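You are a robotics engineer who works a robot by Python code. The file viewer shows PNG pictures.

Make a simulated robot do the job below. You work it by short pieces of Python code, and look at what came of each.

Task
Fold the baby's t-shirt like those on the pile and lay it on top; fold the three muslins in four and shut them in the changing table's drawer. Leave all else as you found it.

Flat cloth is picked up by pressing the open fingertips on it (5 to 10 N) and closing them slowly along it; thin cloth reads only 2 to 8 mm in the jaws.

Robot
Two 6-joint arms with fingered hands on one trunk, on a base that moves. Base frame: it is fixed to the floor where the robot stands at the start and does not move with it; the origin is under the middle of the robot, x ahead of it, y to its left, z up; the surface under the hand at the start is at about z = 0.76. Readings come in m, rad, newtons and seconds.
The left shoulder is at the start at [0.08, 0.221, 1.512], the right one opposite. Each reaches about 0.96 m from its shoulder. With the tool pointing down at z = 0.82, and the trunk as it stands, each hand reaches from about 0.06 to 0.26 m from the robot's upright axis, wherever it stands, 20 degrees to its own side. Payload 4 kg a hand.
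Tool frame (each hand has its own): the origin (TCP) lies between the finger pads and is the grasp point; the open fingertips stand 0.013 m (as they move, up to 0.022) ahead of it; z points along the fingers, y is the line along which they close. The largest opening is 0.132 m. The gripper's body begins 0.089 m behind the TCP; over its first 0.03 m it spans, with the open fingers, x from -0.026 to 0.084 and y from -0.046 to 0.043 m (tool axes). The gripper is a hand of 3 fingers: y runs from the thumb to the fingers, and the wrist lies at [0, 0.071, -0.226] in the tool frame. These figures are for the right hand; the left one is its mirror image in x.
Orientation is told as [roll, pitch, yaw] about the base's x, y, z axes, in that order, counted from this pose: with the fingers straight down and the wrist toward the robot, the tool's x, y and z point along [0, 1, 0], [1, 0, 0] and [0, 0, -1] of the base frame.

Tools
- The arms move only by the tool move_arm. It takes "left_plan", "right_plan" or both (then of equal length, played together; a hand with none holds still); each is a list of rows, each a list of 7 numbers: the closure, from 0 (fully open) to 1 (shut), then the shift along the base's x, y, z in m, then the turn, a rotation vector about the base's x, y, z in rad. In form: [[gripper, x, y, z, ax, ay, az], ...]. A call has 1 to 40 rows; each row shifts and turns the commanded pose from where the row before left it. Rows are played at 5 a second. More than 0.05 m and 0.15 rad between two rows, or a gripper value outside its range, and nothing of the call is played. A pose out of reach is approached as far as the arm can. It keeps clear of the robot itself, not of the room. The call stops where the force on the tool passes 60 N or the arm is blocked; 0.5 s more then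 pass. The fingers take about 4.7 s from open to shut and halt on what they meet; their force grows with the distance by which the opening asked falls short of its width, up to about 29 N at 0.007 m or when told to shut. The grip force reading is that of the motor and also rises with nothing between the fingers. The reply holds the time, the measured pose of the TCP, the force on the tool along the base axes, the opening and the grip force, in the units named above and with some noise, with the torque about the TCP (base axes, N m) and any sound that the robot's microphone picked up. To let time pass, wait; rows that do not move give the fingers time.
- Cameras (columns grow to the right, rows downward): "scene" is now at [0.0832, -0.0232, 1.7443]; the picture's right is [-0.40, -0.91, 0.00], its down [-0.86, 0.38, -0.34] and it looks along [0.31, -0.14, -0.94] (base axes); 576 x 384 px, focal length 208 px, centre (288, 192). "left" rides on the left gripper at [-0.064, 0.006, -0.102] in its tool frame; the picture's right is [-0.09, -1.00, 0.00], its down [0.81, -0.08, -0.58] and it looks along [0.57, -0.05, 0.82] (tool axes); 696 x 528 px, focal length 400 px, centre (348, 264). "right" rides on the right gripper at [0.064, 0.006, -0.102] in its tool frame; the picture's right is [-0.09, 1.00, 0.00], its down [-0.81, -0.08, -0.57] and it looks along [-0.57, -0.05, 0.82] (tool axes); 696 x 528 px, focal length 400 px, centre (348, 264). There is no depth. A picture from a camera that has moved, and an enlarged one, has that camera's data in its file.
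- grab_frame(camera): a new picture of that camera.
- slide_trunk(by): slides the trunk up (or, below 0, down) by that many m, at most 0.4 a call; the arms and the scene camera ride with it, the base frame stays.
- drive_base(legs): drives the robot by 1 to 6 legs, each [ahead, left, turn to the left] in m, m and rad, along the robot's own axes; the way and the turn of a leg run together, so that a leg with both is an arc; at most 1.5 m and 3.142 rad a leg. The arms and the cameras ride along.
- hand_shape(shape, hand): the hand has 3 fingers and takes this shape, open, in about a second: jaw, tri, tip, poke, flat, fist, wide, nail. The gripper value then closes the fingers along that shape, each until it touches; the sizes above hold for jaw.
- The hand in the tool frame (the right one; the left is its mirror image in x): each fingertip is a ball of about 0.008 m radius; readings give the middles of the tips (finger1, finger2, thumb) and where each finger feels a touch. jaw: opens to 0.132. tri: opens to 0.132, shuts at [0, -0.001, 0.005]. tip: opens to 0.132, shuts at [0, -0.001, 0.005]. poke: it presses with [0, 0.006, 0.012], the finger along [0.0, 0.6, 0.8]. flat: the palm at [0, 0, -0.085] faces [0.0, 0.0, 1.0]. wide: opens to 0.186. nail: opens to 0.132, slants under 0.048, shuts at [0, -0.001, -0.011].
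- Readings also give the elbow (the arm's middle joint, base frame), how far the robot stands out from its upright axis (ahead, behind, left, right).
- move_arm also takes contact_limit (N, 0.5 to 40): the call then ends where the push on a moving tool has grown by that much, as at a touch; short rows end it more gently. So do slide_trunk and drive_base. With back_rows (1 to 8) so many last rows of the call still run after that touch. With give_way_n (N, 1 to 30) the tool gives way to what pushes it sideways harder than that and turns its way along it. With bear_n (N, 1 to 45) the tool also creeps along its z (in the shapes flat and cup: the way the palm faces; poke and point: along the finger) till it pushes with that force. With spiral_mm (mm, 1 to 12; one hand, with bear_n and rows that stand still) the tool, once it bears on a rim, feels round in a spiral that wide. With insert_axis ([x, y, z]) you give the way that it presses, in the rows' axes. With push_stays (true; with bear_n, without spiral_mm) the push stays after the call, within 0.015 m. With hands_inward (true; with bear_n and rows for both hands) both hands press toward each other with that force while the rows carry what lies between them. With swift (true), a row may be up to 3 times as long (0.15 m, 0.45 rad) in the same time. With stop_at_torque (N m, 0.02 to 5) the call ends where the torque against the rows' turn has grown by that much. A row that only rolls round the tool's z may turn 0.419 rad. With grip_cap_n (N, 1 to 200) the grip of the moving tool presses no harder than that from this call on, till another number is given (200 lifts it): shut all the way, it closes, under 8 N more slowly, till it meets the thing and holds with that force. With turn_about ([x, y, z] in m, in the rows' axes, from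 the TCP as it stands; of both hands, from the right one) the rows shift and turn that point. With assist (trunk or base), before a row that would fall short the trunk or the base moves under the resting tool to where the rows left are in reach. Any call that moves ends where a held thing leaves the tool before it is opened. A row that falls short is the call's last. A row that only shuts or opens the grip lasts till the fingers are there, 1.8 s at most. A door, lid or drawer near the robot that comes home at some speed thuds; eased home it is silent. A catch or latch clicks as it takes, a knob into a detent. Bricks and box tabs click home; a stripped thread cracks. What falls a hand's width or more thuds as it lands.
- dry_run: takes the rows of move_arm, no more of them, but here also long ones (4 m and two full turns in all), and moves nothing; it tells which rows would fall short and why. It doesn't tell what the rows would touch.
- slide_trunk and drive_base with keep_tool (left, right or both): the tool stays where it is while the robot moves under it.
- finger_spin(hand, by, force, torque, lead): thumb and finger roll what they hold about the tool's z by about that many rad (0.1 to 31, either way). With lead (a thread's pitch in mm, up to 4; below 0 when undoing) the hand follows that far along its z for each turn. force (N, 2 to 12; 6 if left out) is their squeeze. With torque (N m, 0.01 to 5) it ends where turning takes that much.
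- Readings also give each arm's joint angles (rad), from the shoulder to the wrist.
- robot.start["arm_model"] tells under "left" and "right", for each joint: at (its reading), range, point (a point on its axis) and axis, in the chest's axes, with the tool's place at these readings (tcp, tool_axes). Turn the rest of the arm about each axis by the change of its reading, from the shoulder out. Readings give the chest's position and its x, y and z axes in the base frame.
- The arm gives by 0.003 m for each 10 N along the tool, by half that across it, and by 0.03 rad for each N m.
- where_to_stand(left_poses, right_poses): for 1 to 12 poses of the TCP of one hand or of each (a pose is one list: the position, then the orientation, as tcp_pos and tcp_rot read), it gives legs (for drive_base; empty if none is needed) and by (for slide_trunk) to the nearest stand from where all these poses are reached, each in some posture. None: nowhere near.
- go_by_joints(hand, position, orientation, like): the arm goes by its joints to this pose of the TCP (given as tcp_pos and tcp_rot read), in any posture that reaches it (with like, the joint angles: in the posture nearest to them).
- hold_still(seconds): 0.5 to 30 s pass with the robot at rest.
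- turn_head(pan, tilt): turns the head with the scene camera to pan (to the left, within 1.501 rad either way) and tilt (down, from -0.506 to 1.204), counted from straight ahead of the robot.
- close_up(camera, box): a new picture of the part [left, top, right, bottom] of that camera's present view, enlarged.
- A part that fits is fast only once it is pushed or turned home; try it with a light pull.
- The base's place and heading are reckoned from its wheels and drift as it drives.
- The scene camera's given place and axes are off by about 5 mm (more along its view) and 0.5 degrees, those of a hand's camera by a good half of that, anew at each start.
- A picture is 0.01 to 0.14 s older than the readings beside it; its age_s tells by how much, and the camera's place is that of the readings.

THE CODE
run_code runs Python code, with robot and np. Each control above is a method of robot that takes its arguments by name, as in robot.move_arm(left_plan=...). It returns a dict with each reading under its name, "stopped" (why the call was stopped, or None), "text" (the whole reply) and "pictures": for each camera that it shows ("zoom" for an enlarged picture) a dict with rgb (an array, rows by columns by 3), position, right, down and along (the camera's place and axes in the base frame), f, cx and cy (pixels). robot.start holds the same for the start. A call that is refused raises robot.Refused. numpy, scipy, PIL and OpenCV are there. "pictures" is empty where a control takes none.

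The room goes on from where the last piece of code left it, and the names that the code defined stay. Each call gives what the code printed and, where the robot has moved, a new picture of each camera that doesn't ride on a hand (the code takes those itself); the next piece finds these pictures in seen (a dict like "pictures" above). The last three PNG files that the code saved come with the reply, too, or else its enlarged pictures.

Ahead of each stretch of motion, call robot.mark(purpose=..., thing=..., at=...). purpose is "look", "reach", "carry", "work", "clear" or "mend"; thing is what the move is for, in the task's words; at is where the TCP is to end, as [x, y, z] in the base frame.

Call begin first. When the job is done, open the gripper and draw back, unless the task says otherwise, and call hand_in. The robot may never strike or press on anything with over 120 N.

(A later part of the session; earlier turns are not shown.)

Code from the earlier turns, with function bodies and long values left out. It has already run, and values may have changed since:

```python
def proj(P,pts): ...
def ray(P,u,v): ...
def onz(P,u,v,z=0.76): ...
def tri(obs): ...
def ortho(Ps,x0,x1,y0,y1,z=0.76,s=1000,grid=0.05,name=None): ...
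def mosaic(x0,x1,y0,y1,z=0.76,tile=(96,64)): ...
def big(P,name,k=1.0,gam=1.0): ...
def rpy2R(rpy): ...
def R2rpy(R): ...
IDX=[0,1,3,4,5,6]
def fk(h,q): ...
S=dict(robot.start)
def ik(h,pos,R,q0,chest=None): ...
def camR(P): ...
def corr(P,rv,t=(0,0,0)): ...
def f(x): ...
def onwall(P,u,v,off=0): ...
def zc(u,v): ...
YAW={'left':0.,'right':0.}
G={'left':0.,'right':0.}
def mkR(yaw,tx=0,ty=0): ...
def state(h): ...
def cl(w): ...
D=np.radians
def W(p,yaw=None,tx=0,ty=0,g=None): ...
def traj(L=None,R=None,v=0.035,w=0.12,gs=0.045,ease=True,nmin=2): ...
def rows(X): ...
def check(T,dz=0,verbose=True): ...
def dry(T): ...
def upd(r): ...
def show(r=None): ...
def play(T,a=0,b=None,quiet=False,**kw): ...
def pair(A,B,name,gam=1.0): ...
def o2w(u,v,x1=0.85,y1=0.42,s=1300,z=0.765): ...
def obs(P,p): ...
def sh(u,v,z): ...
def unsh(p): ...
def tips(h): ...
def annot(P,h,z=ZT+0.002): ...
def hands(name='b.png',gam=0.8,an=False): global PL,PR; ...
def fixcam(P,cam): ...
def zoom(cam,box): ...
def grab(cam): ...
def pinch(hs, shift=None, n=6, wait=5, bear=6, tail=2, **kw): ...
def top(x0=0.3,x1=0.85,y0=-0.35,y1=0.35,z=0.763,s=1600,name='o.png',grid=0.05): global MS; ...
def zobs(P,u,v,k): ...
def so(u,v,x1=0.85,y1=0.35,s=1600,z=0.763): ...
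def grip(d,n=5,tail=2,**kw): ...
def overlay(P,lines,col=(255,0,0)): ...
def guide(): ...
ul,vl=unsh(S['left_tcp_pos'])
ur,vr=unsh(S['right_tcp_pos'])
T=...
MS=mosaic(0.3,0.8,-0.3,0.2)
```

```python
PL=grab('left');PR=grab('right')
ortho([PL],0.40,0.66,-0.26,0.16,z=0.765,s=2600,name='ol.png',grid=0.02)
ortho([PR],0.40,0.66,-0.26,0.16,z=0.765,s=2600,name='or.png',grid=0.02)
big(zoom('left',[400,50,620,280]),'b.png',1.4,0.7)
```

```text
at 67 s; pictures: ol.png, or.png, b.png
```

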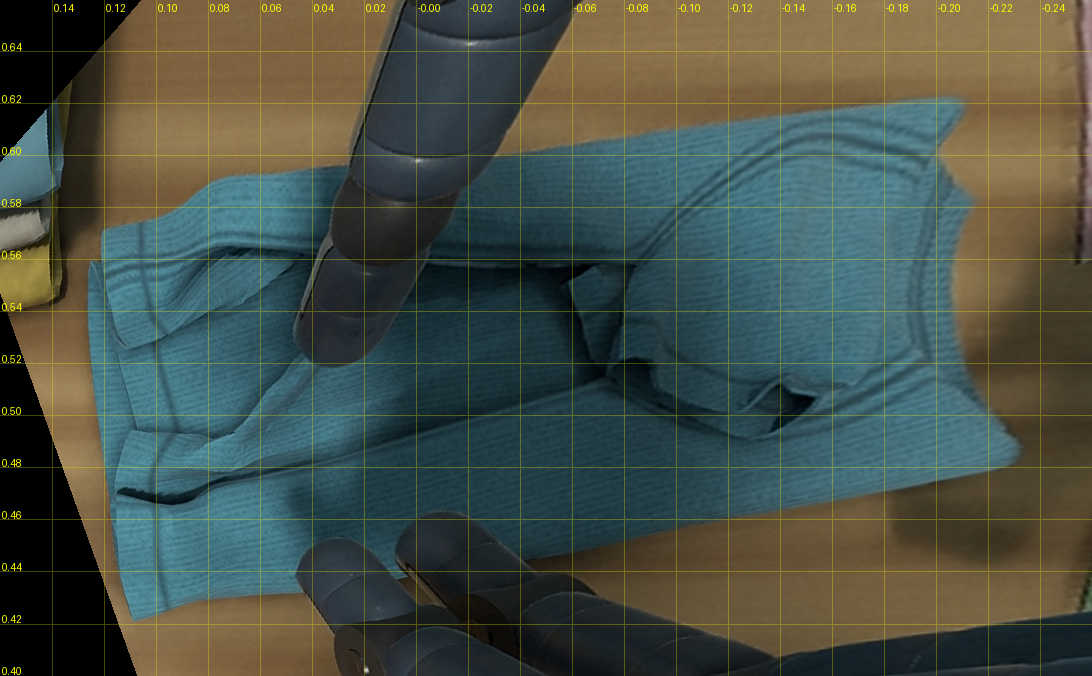

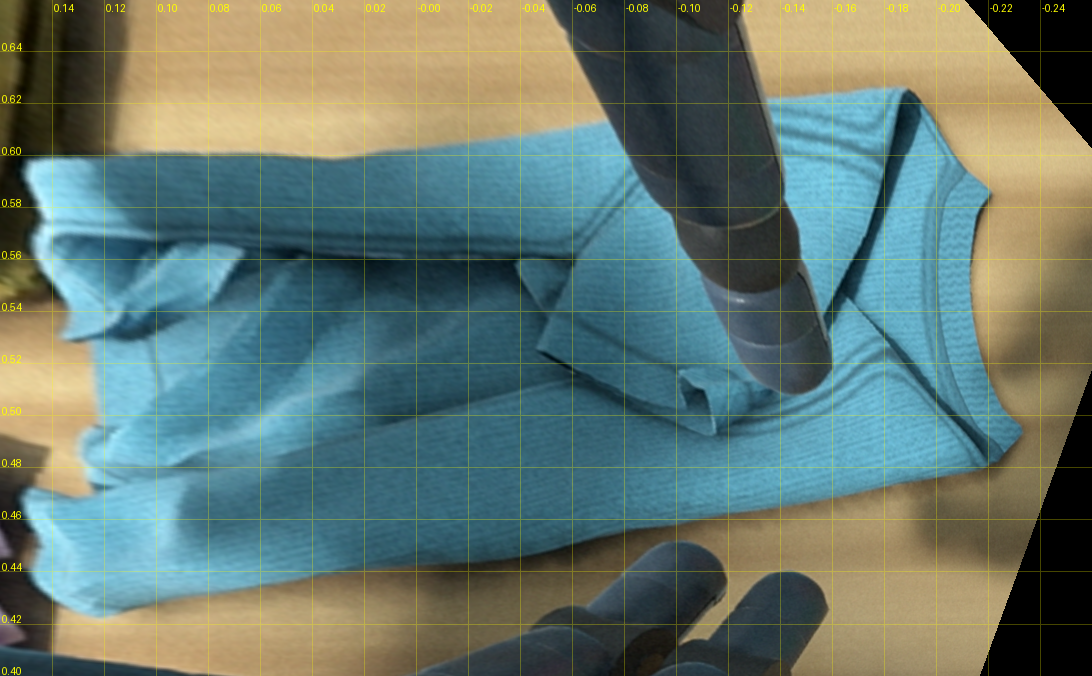

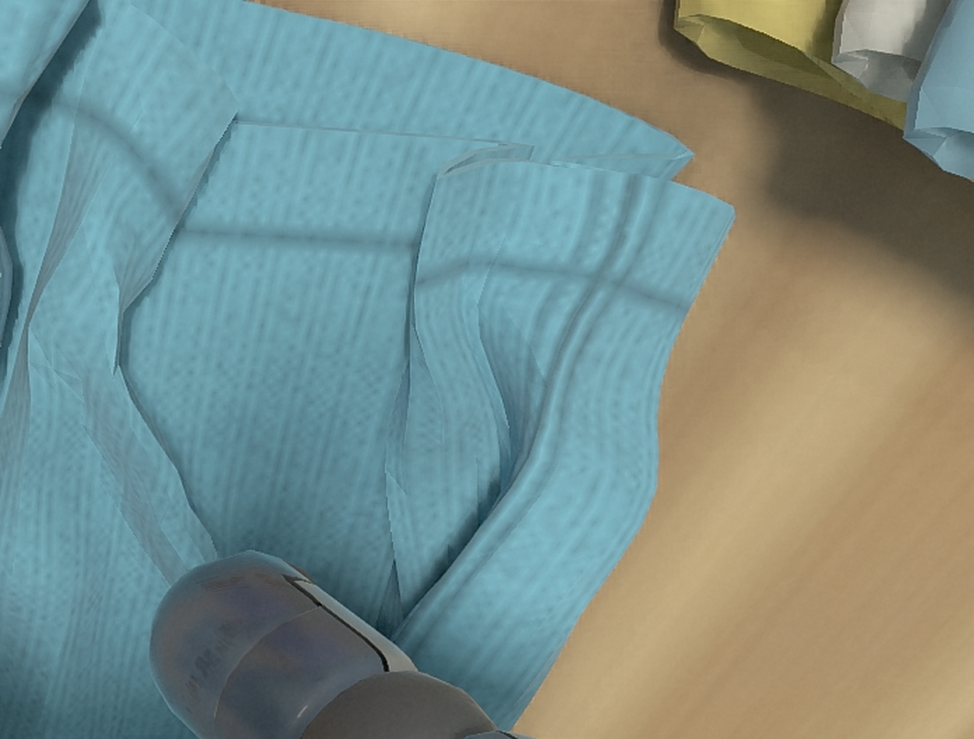

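```python
T=traj(L=[W((0.49,0.02,0.85),-130,g=0.4),W((0.526,-0.053,0.82),-81,g=0)],R=[W((0.41,-0.22,0.86),175,g=cl(0.03)),W((0.37,-0.26,0.86),185,g=cl(0.028))],v=0.03,w=0.13,gs=0.06)
check(T);dry(T)
T2=traj(L=[W((0.526,-0.053,0.82),-81,g=0),W((0.526,-0.053,0.76),-81),W((0.515,-0.072,0.76),-110),W((0.50,-0.05,0.76),-178)],v=0.05,w=0.14,gs=1)
check(T2)
for yl,yr in ((-180,180),(-190,190)):
  T3=traj(L=[W((0.36,0.0,0.80),yl),W((0.355,0.0,0.775),yl),W((0.5,0.0,0.87),yl,ty=10),W((0.66,0.0,0.79),yl,ty=20)],R=[W((0.36,-0.115,0.80),yr),W((0.355,-0.115,0.775),yr),W((0.5,-0.115,0.87),yr,ty=10),W((0.66,-0.115,0.79),yr,ty=20)],v=0.04)
  check(T3);dry(T3)
```

```text
left rows 15 err 0.011@15 qmin [-0.64 -0.09  0.95 -0.72 -2.01 -2.36] qmax [-0.52  0.58  1.96 -0.52 -1.28 -0.89] dq 0.15 wrist max x 0.54
right rows 15 err 0.062@15 qmin [-0.22 -0.46  2.09 -0.35 -1.2  -3.  ] qmax [-0.04 -0.23  2.28 -0.1  -1.11 -2.63] dq 0.07 wrist max x 0.36
left hand would fall short: row 13, 14 (row 13: joint 5 at its end (1 is at the shoulder); short by 0.006 m and 0.07 rad; the last pose is in reach with the trunk moved by 0.05 m; with assist the robot looks for a place from which the rows are in reach)
right hand would fall short: row 8, 9, 10, 11, 12, 13, 14 (row 8: joint 6 at its end (1 is at the shoulder); short by 0.01 m and 0.035 rad; another posture of the arm reaches the last pose; with assist the robot looks for a place from which the rows are in reach)
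left fingertips at the last pose, as now bent (base frame): [[0.519, -0.08, 0.815], [0.543, -0.076, 0.815], [0.523, -0.027, 0.816]]
right fingertips at the last pose, as now bent (base frame): [[0.345, -0.274, 0.855], [0.344, -0.25, 0.855], [0.397, -0.257, 0.855]]
left rows 42 err 0.016@15 qmin [-0.73 -0.09  0.73 -0.74 -2.01 -2.36] qmax [-0.52  0.62  1.96 -0.49 -1.07 -0.79] dq 0.14 wrist max x 0.54
left rows 16 err 0.003@16 qmin [-0.82 -0.21  0.21 -0.53 -1.46 -2.73] qmax [-0.36  0.96  2.   -0.15 -0.84 -2.26] dq 0.39 wrist max x 0.67
right rows 16 err 0.000@12 qmin [-0.47 -0.4   0.71 -0.35 -1.45 -2.94] qmax [-0.18  0.7   2.14 -0.07 -1.03 -2.59] dq 0.26 wrist max x 0.67
every row is in reach
left fingertips at the last pose, as now bent (base frame): [[0.635, 0.012, 0.794], [0.635, -0.012, 0.794], [0.684, 0.0, 0.777]]
right fingertips at the last pose, as now bent (base frame): [[0.634, -0.127, 0.794], [0.635, -0.103, 0.794], [0.684, -0.115, 0.777]]
left rows 17 err 0.001@17 qmin [-0.79 -0.23  0.21 -0.53 -1.41 -2.95] qmax [-0.34  0.95  2.01 -0.01 -0.8  -2.36] dq 0.41 wrist max x 0.67
right rows 17 err 0.034@17 qmin [-0.42 -0.42  0.71 -0.35 -1.43 -3.  ] qmax [-0.2   0.69  2.15 -0.03 -0.94 -2.63] dq 0.26 wrist max x 0.67
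right hand would fall short: row 10, 11, 12, 13, 15 (row 10: joint 6 at its end (1 is at the shoulder); short by 0.023 m and 0.035 rad; no clear posture reaches the last pose from here; it does with the base 0.071 m ahead and 0.071 to the left; it does with the tool turned by [-0.279, -0.436, 0.105] rad about the base axes; with assist the robot looks for a place from which the rows are in reach)
left fingertips at the last pose, as now bent (base frame): [[0.638, 0.016, 0.793], [0.634, -0.008, 0.794], [0.684, -0.004, 0.777]]
right fingertips at the last pose, as now bent (base frame): [[0.636, -0.131, 0.793], [0.633, -0.107, 0.794], [0.683, -0.11, 0.777]]
at 67 s; pictures: scene
```

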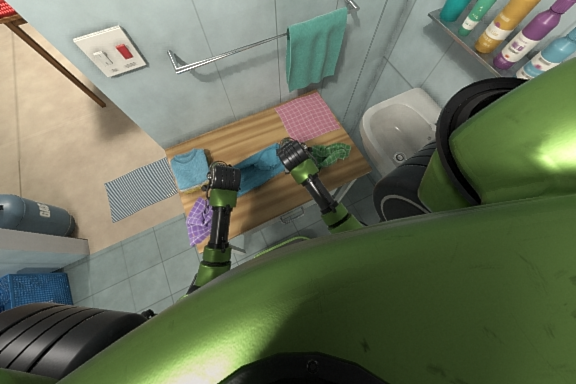

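```python
robot.mark(purpose='reach',thing="baby's t-shirt",at=[0.526,-0.053,0.78])
r=robot.hand_shape(shape='wide',hand='left');upd(r);G['left']=0.0;print(S['left_fingertips'],S['left_width'])
T=traj(L=[W((0.495,0.01,0.845),-125),W((0.526,-0.053,0.785),-88)],R=[W((0.41,-0.22,0.86),170,g=cl(0.03)),W((0.37,-0.26,0.86),172,g=cl(0.028))],v=0.03,w=0.13,gs=0.06)
check(T)
r=play(T)
print(tips('left'))
hands('a.png',an=True)
```

```text
[[-0.0124, 0.0996, -0.0106], [0.0124, 0.0998, -0.0111], [0.0002, -0.1009, -0.0127]] 0.1839
left rows 13 err 0.000@10 qmin [-0.65 -0.09  0.91 -0.72 -1.92 -2.36] qmax [-0.52  0.56  1.96 -0.53 -1.28 -0.95] dq 0.16 wrist max x 0.53
right rows 13 err 0.019@13 qmin [-0.22 -0.42  2.09 -0.35 -1.22 -3.  ] qmax [ 0.04 -0.23  2.27 -0.09 -1.15 -2.63] dq 0.05 wrist max x 0.36
left [ 0.514 -0.027  0.817] yaw -102.2 tilt -0.1 0.1 F [0.5, 0.0, -0.4] w 0.1844 gf 0.1 q [-0.65  0.4   1.26 -0.66 -1.91 -1.29]
right [ 0.39  -0.239  0.859] yaw 170.8 tilt 0.2 -0.0 F [-0.3, -0.2, -0.1] w 0.0278 gf 0.1 q [ 0.03 -0.36  2.24 -0.09 -1.18 -3.01]
[[ 0.481 -0.124  0.83 ]
 [ 0.504 -0.13   0.83 ]
 [ 0.536  0.072  0.829]]
at 71 s; pictures: scene, a.png
```

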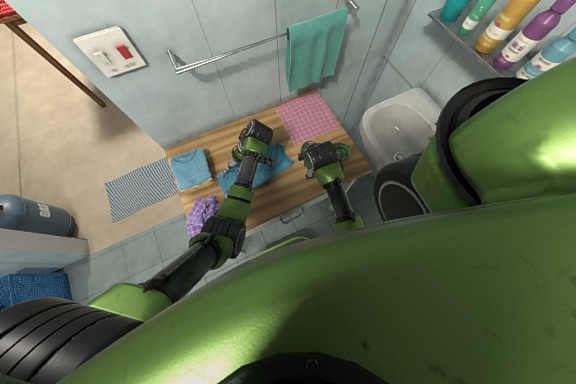

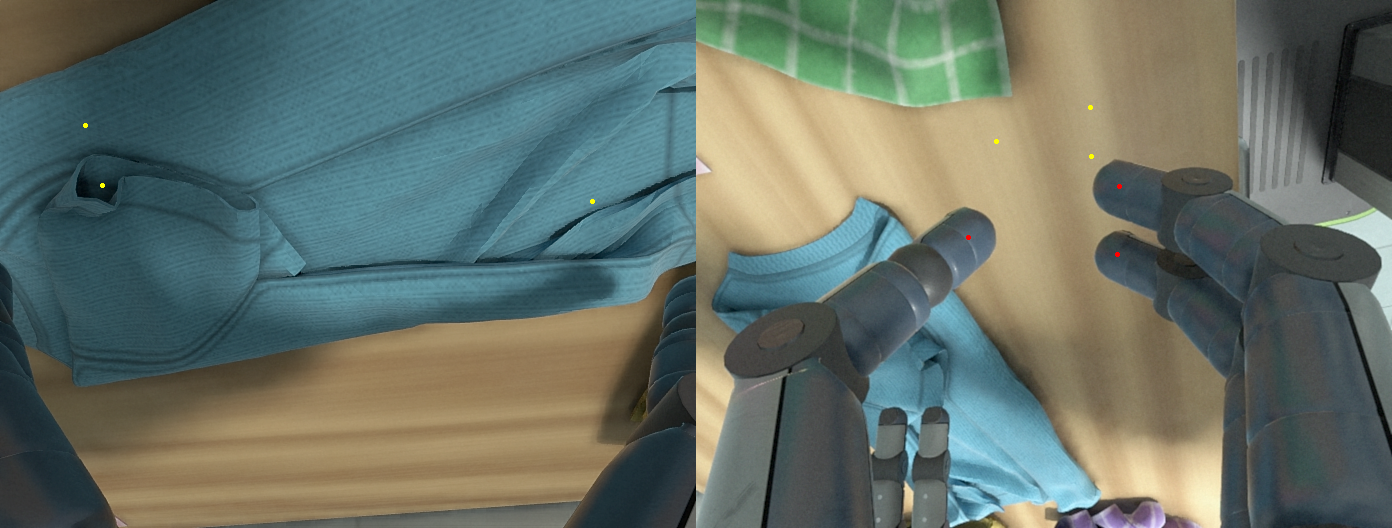

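```python
print(r['text'][:600])
def check(T,dz=0):
    ok=True
    for h,X in T.items():
        q=np.array(S[h+'_joint angles']);Q=[];E=[];mx=[]
        ch=np.array(S['chest position'])+[0,0,dz]
        for x in X:
            q,e=ik(h,x[:3],mkR(*x[3:6]),q,ch);Q.append(q[IDX]);E.append(e);mx.append(fk(h,q)[2][5]+ch)
        Q=np.array(Q);mx=np.array(mx)
        print(h,'rows',len(X)-1,'err %.3f@%d'%(max(E),np.argmax(E)),'qmin',Q.min(0).round(2),'qmax',Q.max(0).round(2),'dq %.2f'%np.abs(np.diff(Q,axis=0)).max(),'wrist x %.2f..%.2f'%(mx[:,0].min(),mx[:,0].max()))
        ok&=max(E)<0.004
    return ok
def go(T,**kw):
    if not check(T): raise RuntimeError('out of reach')
    r=play(T,**kw)
    ex=[l for l in r['text'].split('\n') if ':' not in l or 'short' in l or 'sound' in l or 'heard' in l]
    if ex: print('NOTE',ex)
    return r
T=traj(L=[W((0.526,-0.053,0.775),-86)],v=0.02,w=0.1)
r=go(T);print(tips('left'))
hands('a.png',an=True)
```

```text
clock: 70.9
left_tcp_pos: [0.5143, -0.0267, 0.817]
left_tcp_rot: [-0.002, -0.002, -1.784]
left_force: [0.5, 0.0, -0.4]
left_ft_torque: [0.03, 0.1, 0.02]
left_width: 0.1844
left_grip_force: 0.1
left_shape: wide
left_fingertips: [[-0.0123, 0.1026, -0.0123], [0.0121, 0.1028, -0.0125], [0.0002, -0.1009, -0.0127]]
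left_joint angles: [-0.646, 0.4, 0.0, 1.258, -0.665, -1.913, -1.286]
left_elbow: [0.224, 0.112, 1.051]
right_tcp_pos: [0.3903, -0.2392, 0.8594]
right_tcp_rot: [-0.004, 0.0, 2.981]
right_force: [-0.3, -0.2, -0.1]
right_ft_torque: [0.02, -0.03, 0.01]
right_width: 0.0278
right_grip_force: 0.
left rows 5 err 0.000@0 qmin [-0.65  0.4   0.85 -0.66 -1.91 -1.28] qmax [-0.65  0.57  1.25 -0.53 -1.89 -0.9 ] dq 0.12 wrist x 0.50..0.53
left [ 0.526 -0.054  0.775] yaw -86.1 tilt 0.1 0.0 F [0.7, -0.1, 0.2] w 0.1844 gf 0.1 q [-0.65  0.57  0.87 -0.53 -1.89 -0.9 ]
right [ 0.39  -0.239  0.859] yaw 170.8 tilt 0.1 0.1 F [-0.3, -0.3, 0.0] w 0.0278 gf 0.1 q [ 0.03 -0.36  2.24 -0.09 -1.18 -3.01]
[[ 0.521 -0.157  0.787]
 [ 0.545 -0.155  0.787]
 [ 0.519  0.047  0.788]]
at 72 s; pictures: scene, a.png
```

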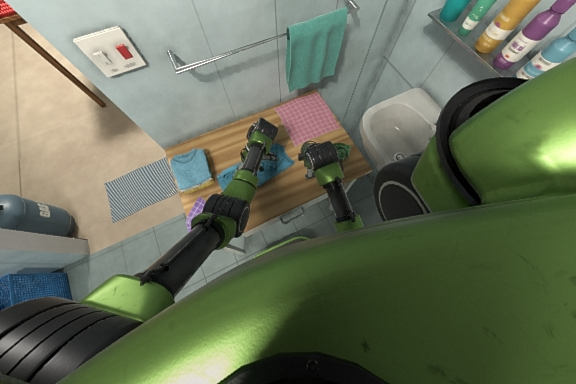

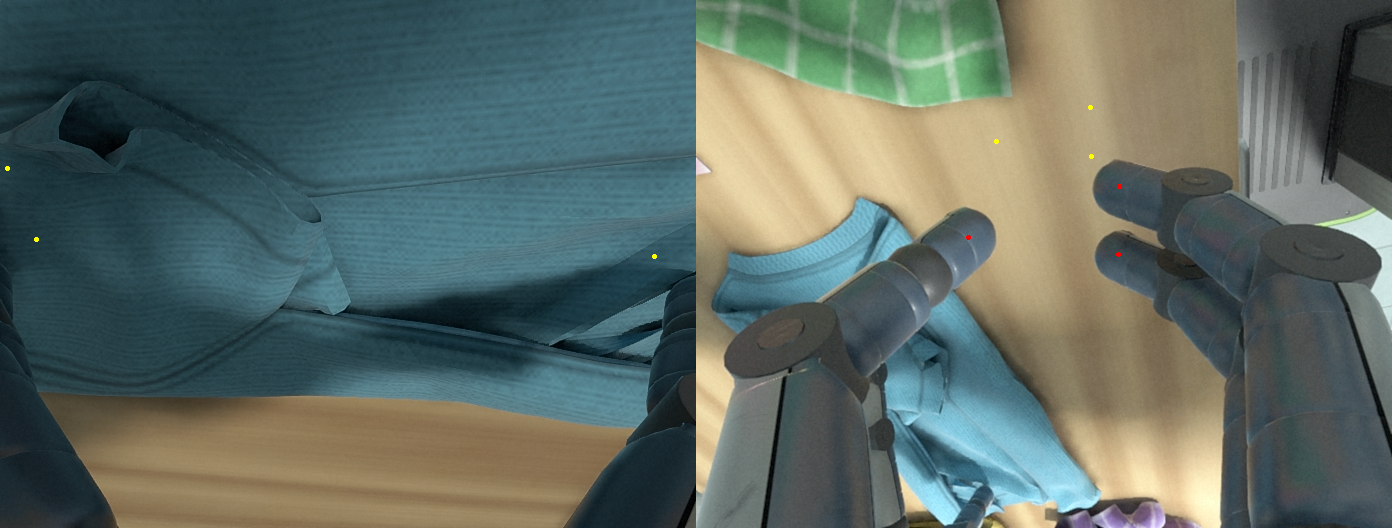

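```python
robot.mark(purpose='work',thing="baby's t-shirt",at=[0.50,-0.05,0.757])
T=traj(L=[W((0.515,-0.072,0.775),-120)],v=0.01,w=0.07)
rw=[[0,0,0,-0.006,0,0,0]]*2+[[0,0,0,0,0,0,0]]*4+[[x[0],x[1],x[2],0]+x[4:] for x in rows(T['left'])]
r=robot.move_arm(left_plan=rw,bear_n=4,push_stays=True);YAW['left']=D(-120);upd(r);show(r);print(tips('left'))
hands('a.png');top(0.28,0.8)
```

```text
left [ 0.515 -0.072  0.758] yaw -119.7 tilt -0.6 0.1 F [2.0, 0.4, 2.3] w 0.1859 gf 0.0 q [-0.72  0.45  1.01 -0.67 -1.61 -1.34]
right [ 0.39  -0.239  0.859] yaw 170.8 tilt 0.1 -0.0 F [-0.3, -0.3, -0.1] w 0.0278 gf 0.1 q [ 0.03 -0.36  2.24 -0.09 -1.18 -3.01]
[[ 0.453 -0.155  0.771]
 [ 0.474 -0.169  0.772]
 [ 0.566  0.019  0.772]]
at 77 s; pictures: scene, a.png, o.png
```

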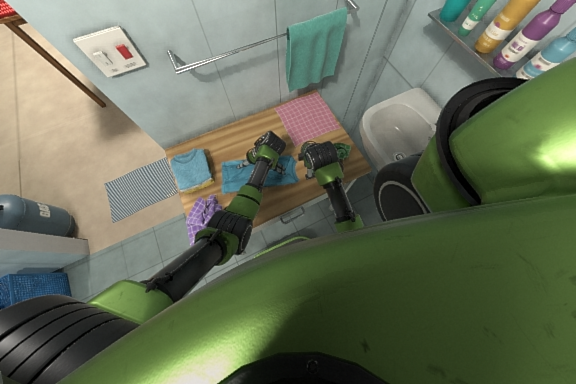

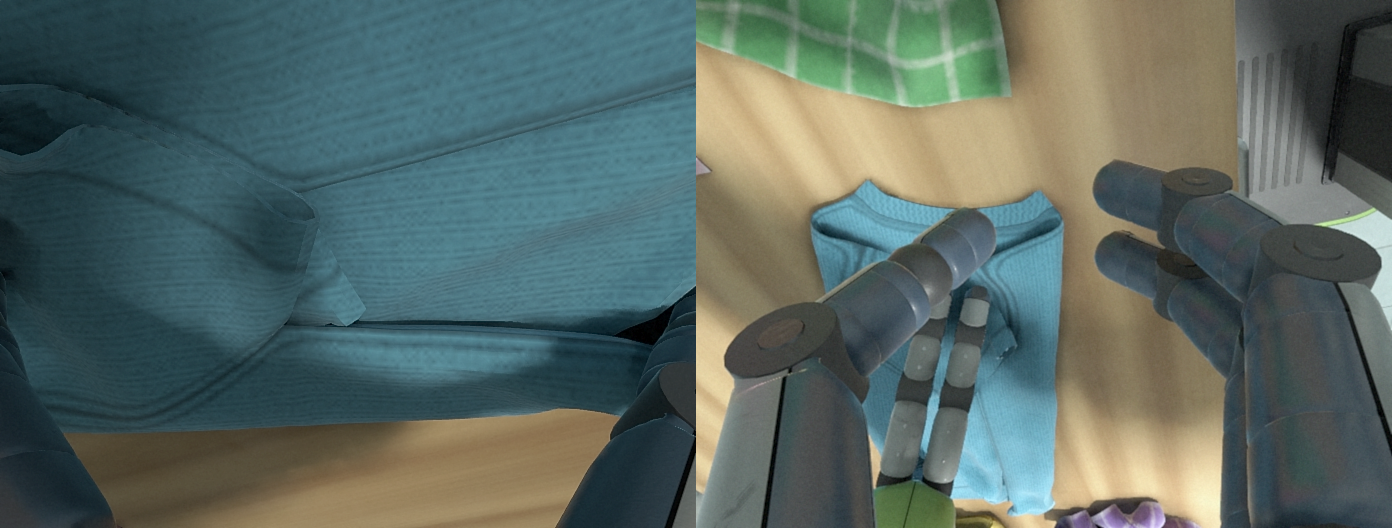

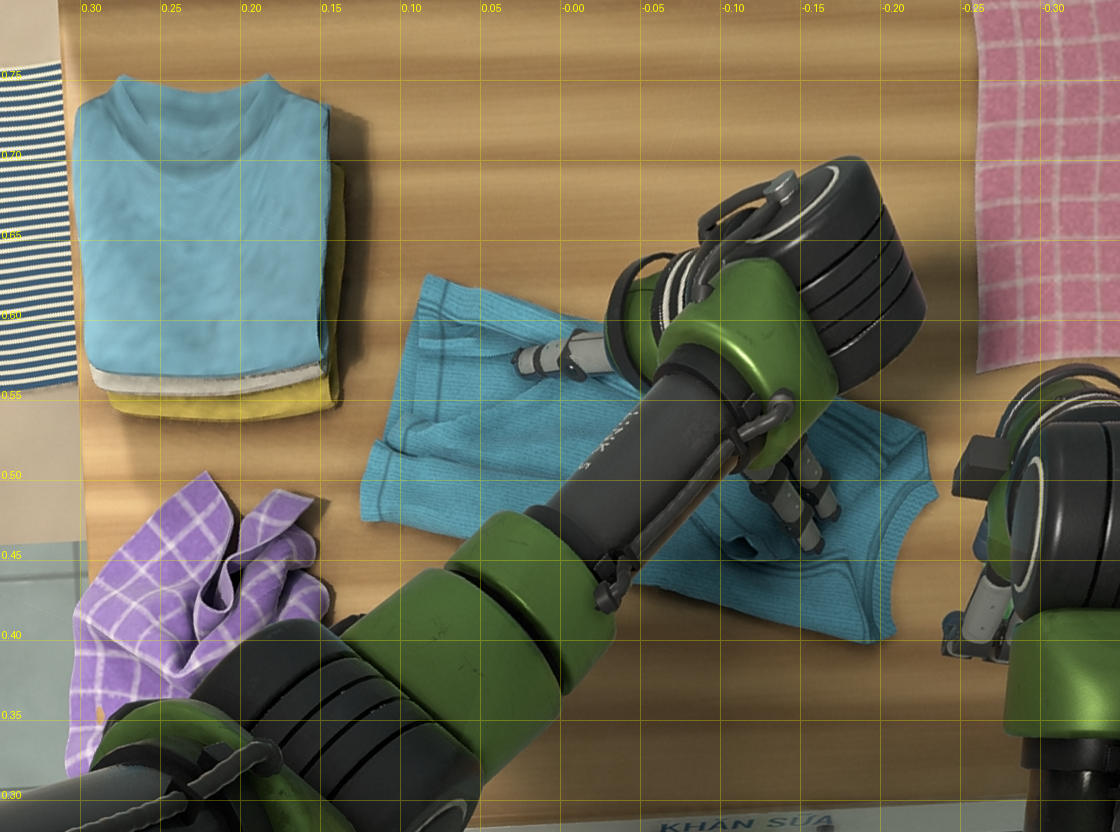

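```python
z=S['left_tcp_pos'][2]
T=traj(L=[W((0.51,-0.075,z),-145),W((0.497,-0.04,z),-191)],v=0.01,w=0.08)
check(T)
rw=[[x[0],x[1],x[2],0]+x[4:] for x in rows(T['left'])]
r=robot.move_arm(left_plan=rw,bear_n=4);YAW['left']=D(-191);upd(r);show(r);print(tips('left'))
hands('a.png');top(0.28,0.8)
```

```text
left rows 18 err 0.000@13 qmin [-0.73  0.13  1.   -0.7  -1.6  -2.61] qmax [-0.62  0.45  1.46 -0.33 -0.96 -1.34] dq 0.10 wrist x 0.43..0.48
left [ 0.497 -0.041  0.759] yaw -191.0 tilt 0.1 0.3 F [0.8, -1.2, 3.7] w 0.1856 gf 0.2 q [-0.62  0.13  1.47 -0.33 -0.97 -2.62]
right [ 0.39  -0.239  0.86 ] yaw 170.8 tilt 0.1 -0.0 F [-0.2, -0.3, 0.0] w 0.0278 gf 0.1 q [ 0.03 -0.36  2.24 -0.09 -1.18 -3.01]
[[ 0.4   -0.009  0.772]
 [ 0.395 -0.032  0.771]
 [ 0.599 -0.06   0.772]]
at 84 s; pictures: scene, a.png, o.png
```

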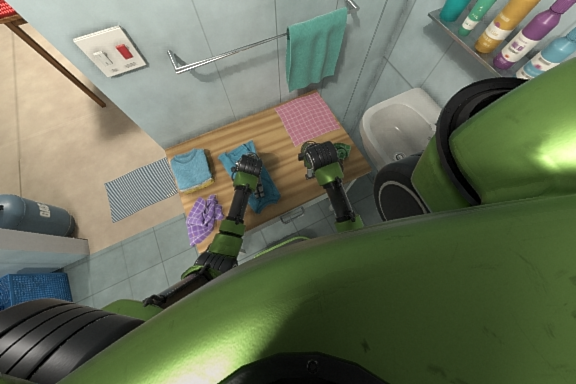

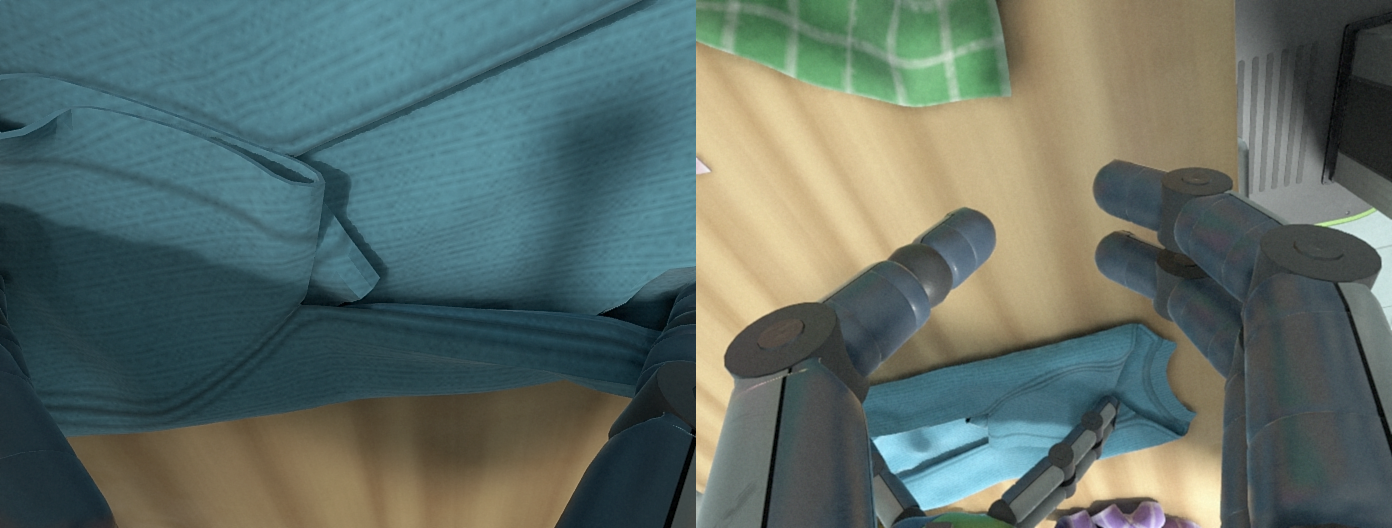

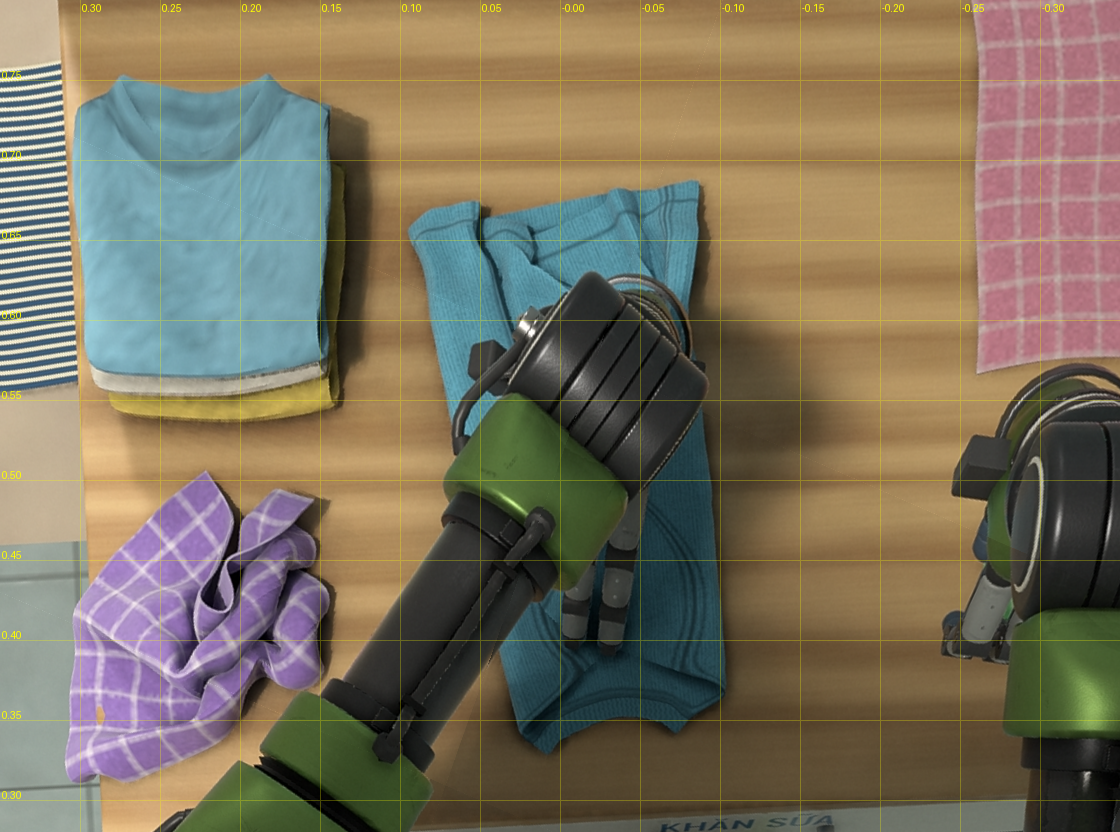

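```python
robot.mark(purpose='clear',thing="baby's t-shirt",at=[0.48,-0.02,0.83])
T=traj(L=[W((0.495,-0.038,0.795)),W((0.47,-0.01,0.835),-185)],v=0.025,w=0.1)
r=go(T,quiet=True)
robot.mark(purpose='reach',thing="baby's t-shirt",at=[0.37,0.015,0.84])
r=robot.hand_shape(shape='jaw',hand='left');upd(r);G['left']=0.0
T=traj(L=[W((0.37,0.025,0.84),-178,g=cl(0.028))],R=[W((0.39,-0.17,0.85),172),W((0.385,-0.105,0.84),178)],v=0.03,w=0.1,gs=0.07)
r=go(T)
hands('a.png',an=True);top(0.28,0.8)
```

```text
left rows 6 err 0.000@3 qmin [-0.62  0.04  1.46 -0.35 -1.22 -2.66] qmax [-0.61  0.13  1.8  -0.3  -0.97 -2.6 ] dq 0.08 wrist x 0.40..0.43
left rows 14 err 0.000@14 qmin [-0.73 -0.21  1.8  -0.48 -1.34 -2.6 ] qmax [-0.62  0.02  2.06 -0.36 -1.2  -2.38] dq 0.02 wrist x 0.30..0.40
right rows 14 err 0.001@0 qmin [-0.46 -0.36  2.14 -0.33 -1.22 -3.  ] qmax [ 0.03 -0.31  2.24 -0.09 -1.19 -2.63] dq 0.05 wrist x 0.31..0.32
left [0.371 0.025 0.841] yaw -177.8 tilt -0.2 -0.0 F [0.6, -0.2, -0.5] w 0.0293 gf 0.0 q [-0.73 -0.22  2.07 -0.48 -1.34 -2.38]
right [ 0.385 -0.105  0.84 ] yaw 178.1 tilt -0.0 -0.1 F [-0.4, -0.9, 0.2] w 0.0273 gf 0.1 q [-0.47 -0.31  2.14 -0.34 -1.22 -2.62]
at 90 s; pictures: scene, a.png, o.png
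```

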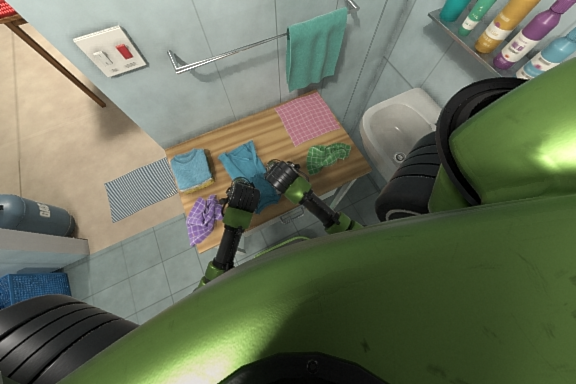

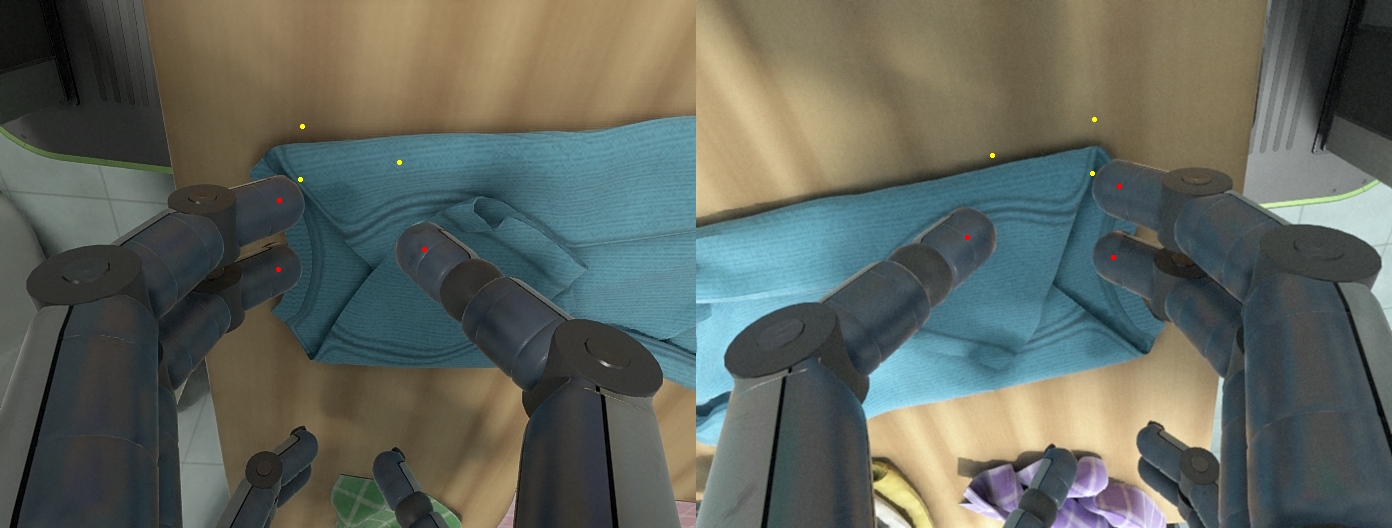

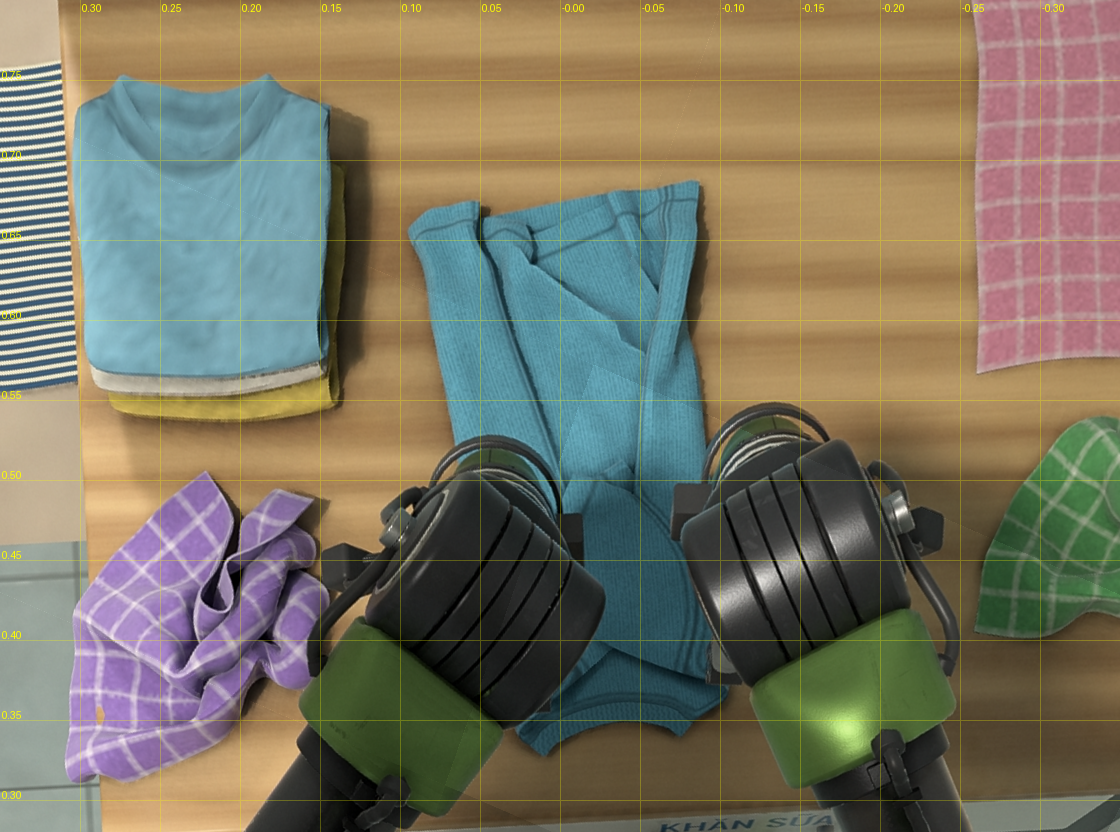

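```python
def szoom(p,hw=24,name='a.png',k=1.8,gam=0.8):
    Pq=grab('scene');uv,_=proj(Pq,p);Z=zoom('scene',[uv[0]-hw,uv[1]-hw*2/3,uv[0]+hw,uv[1]+hw*2/3])
    if name: big(Z,name,k,gam)
    return Z
Zs=szoom([0.62,0.0,0.77],36)
ortho([Zs],0.5,0.72,-0.14,0.14,z=0.766,s=4000,name='o.png',grid=0.02)
big(zoom('right',[0,200,240,480]),'b.png',1.3,0.8)
```

```text
at 90 s; pictures: a.png, o.png, b.png
```

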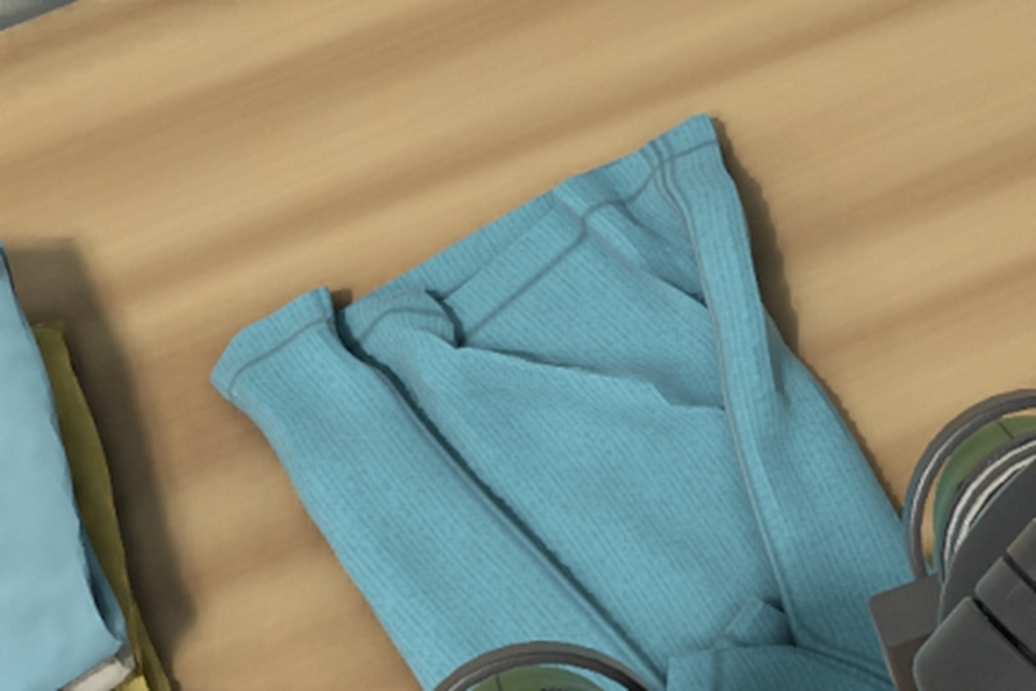

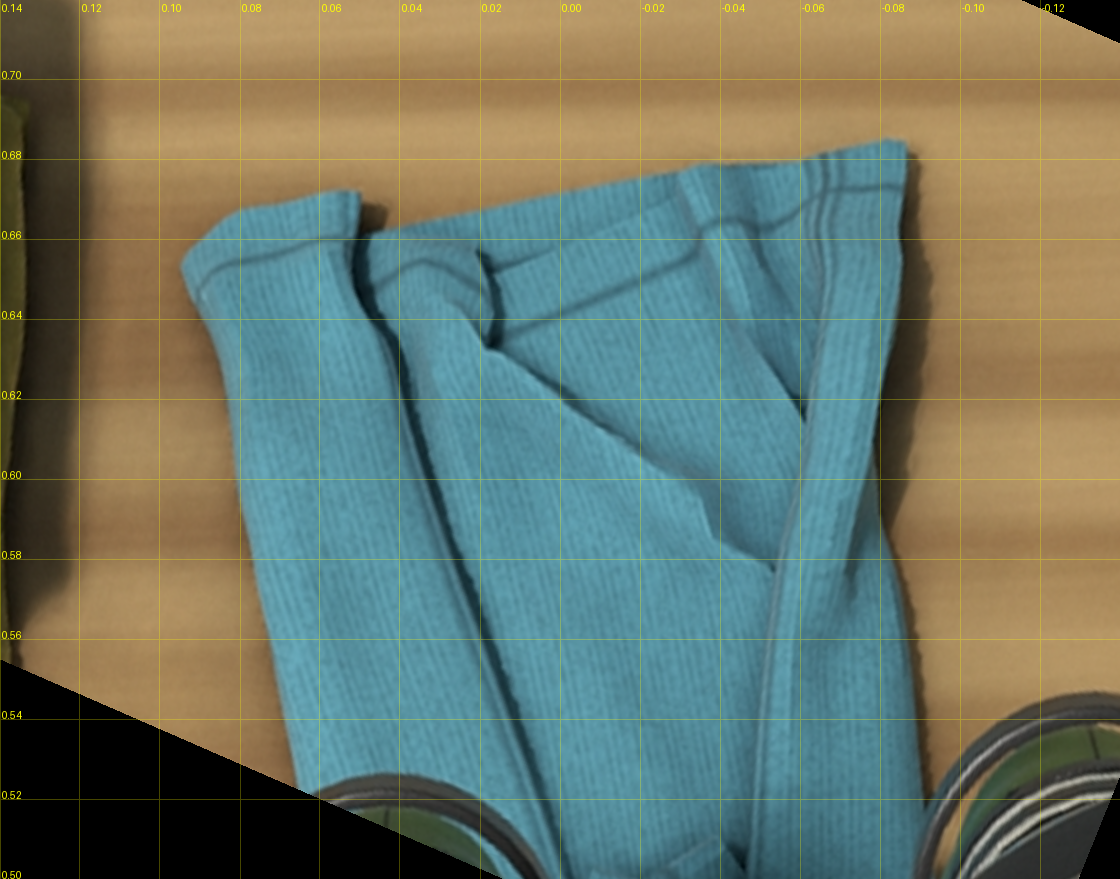

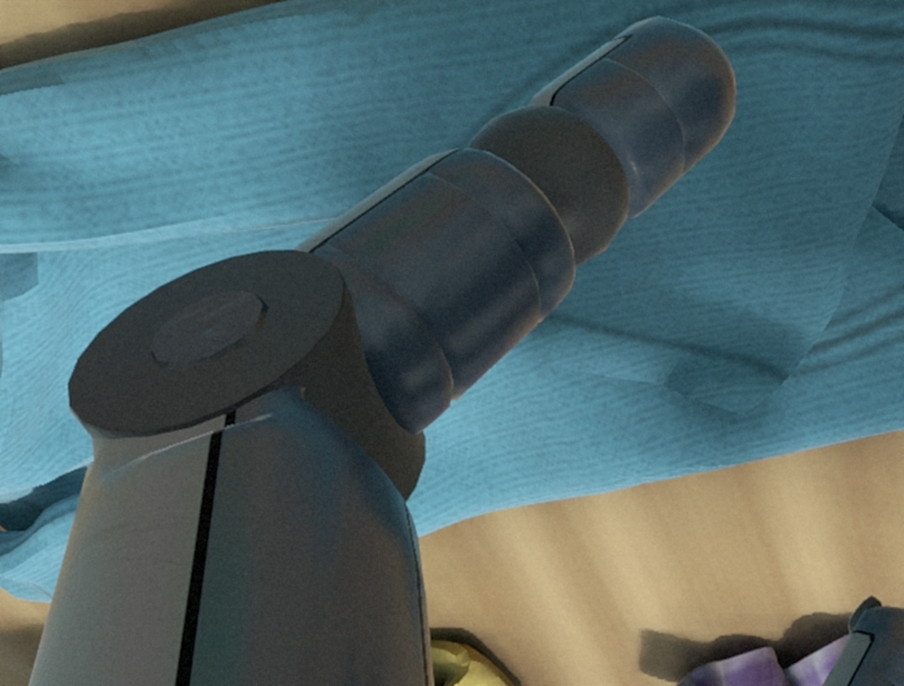

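```python
robot.mark(purpose='mend',thing="baby's t-shirt",at=[0.658,-0.085,0.781])
T=traj(R=[W((0.52,-0.115,0.845),140,tx=8),W((0.655,-0.088,0.805),92,tx=22,g=cl(0.024))],v=0.035,w=0.13)
r=go(T)
hands('a.png',an=True)
Zr=zoom('right',[220,110,480,310]);big(Zr,'b.png',1.5,0.8)
Zs2=szoom([0.62,0.0,0.77],36,'c.png')
```

```text
right rows 14 err 0.000@13 qmin [-0.46 -0.31  0.91 -0.46 -1.58 -2.63] qmax [-0.2   0.61  2.14 -0.31 -1.21 -1.4 ] dq 0.15 wrist x 0.31..0.65
left [0.371 0.025 0.84 ] yaw -177.8 tilt -0.2 0.1 F [0.6, 0.0, 0.0] w 0.0287 gf 0.1 q [-0.73 -0.22  2.07 -0.48 -1.34 -2.38]
right [ 0.655 -0.088  0.805] yaw 92.3 tilt 22.3 0.4 F [-3.0, 0.3, -0.6] w 0.0241 gf 0.1 q [-0.19  0.6   0.93 -0.31 -1.57 -1.4 ]
at 94 s; pictures: scene, a.png, b.png, c.png
```

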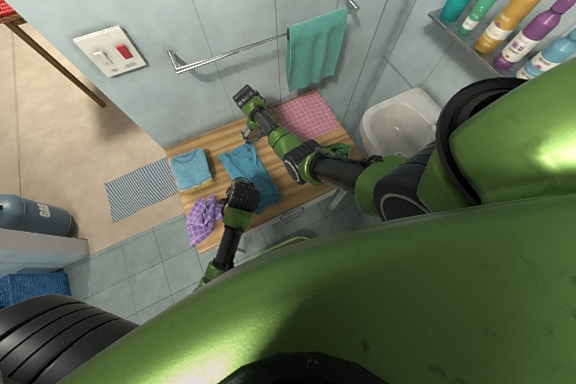

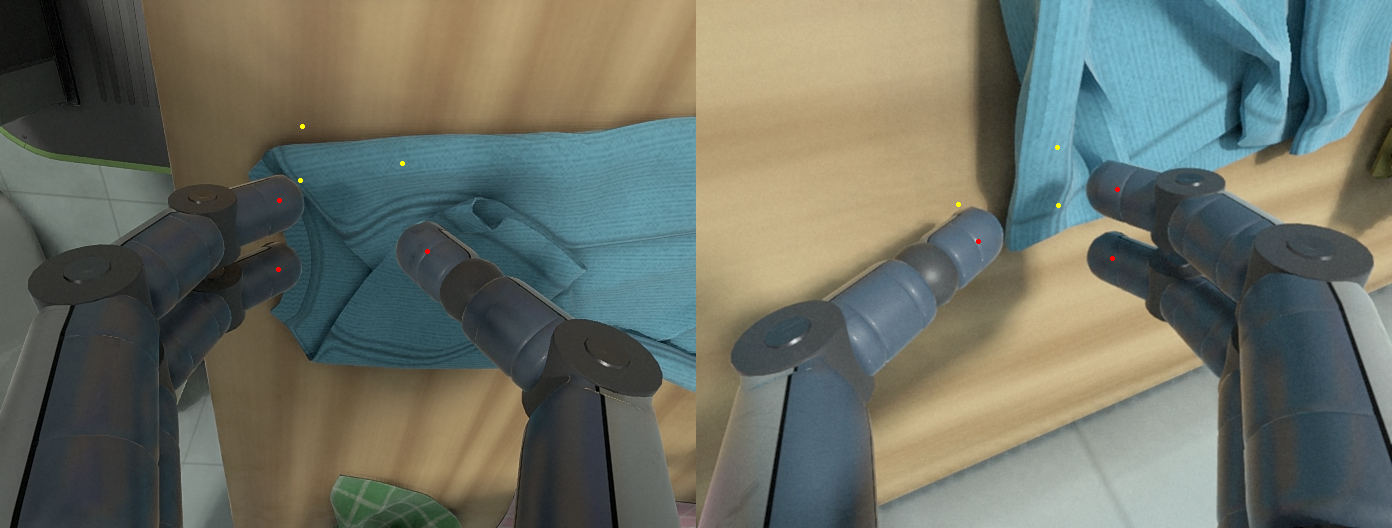

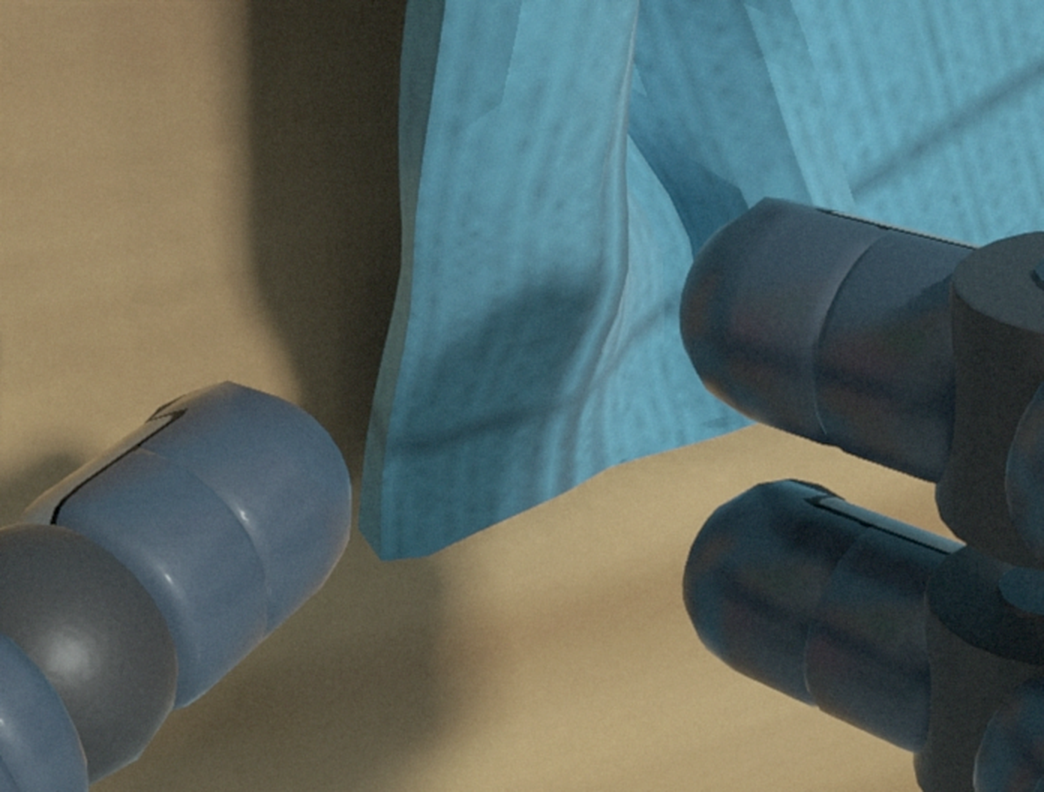

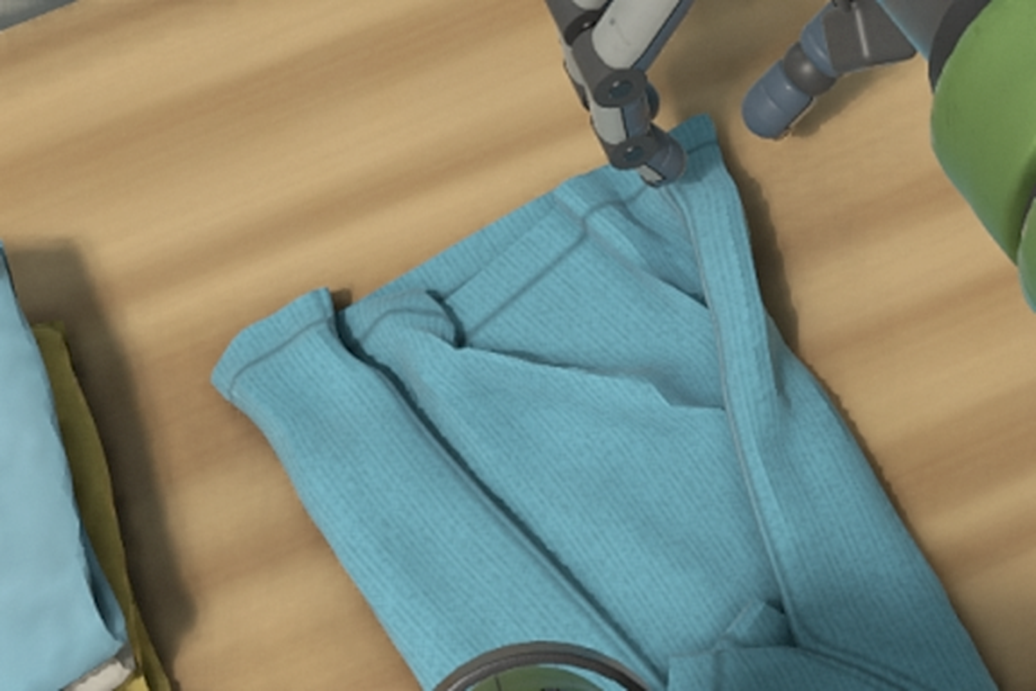

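```python
print(tri([zobs(Zr,378,558,1.5),zobs(Zs2,709,114,1.8)]))
print(tri([zobs(Zr,555,490,1.5),zobs(Zs2,648,148,1.8)]))
print(tips('right'),proj(Zs2,tips('right'))[0]*1.8)
```

```text
(array([ 0.688, -0.088,  0.757]), [np.float64(0.0019865275366501224), np.float64(0.0019865275366502642)])
(array([ 0.687, -0.064,  0.753]), [np.float64(0.0014584000440841524), np.float64(0.0014584000440843888)])
[[ 0.642 -0.066  0.807]
 [ 0.666 -0.067  0.807]
 [ 0.655 -0.107  0.793]] [[672.048 165.405]
 [648.068 104.917]
 [784.038 112.781]]
at 94 s; pictures: none, as the robot has not moved
```

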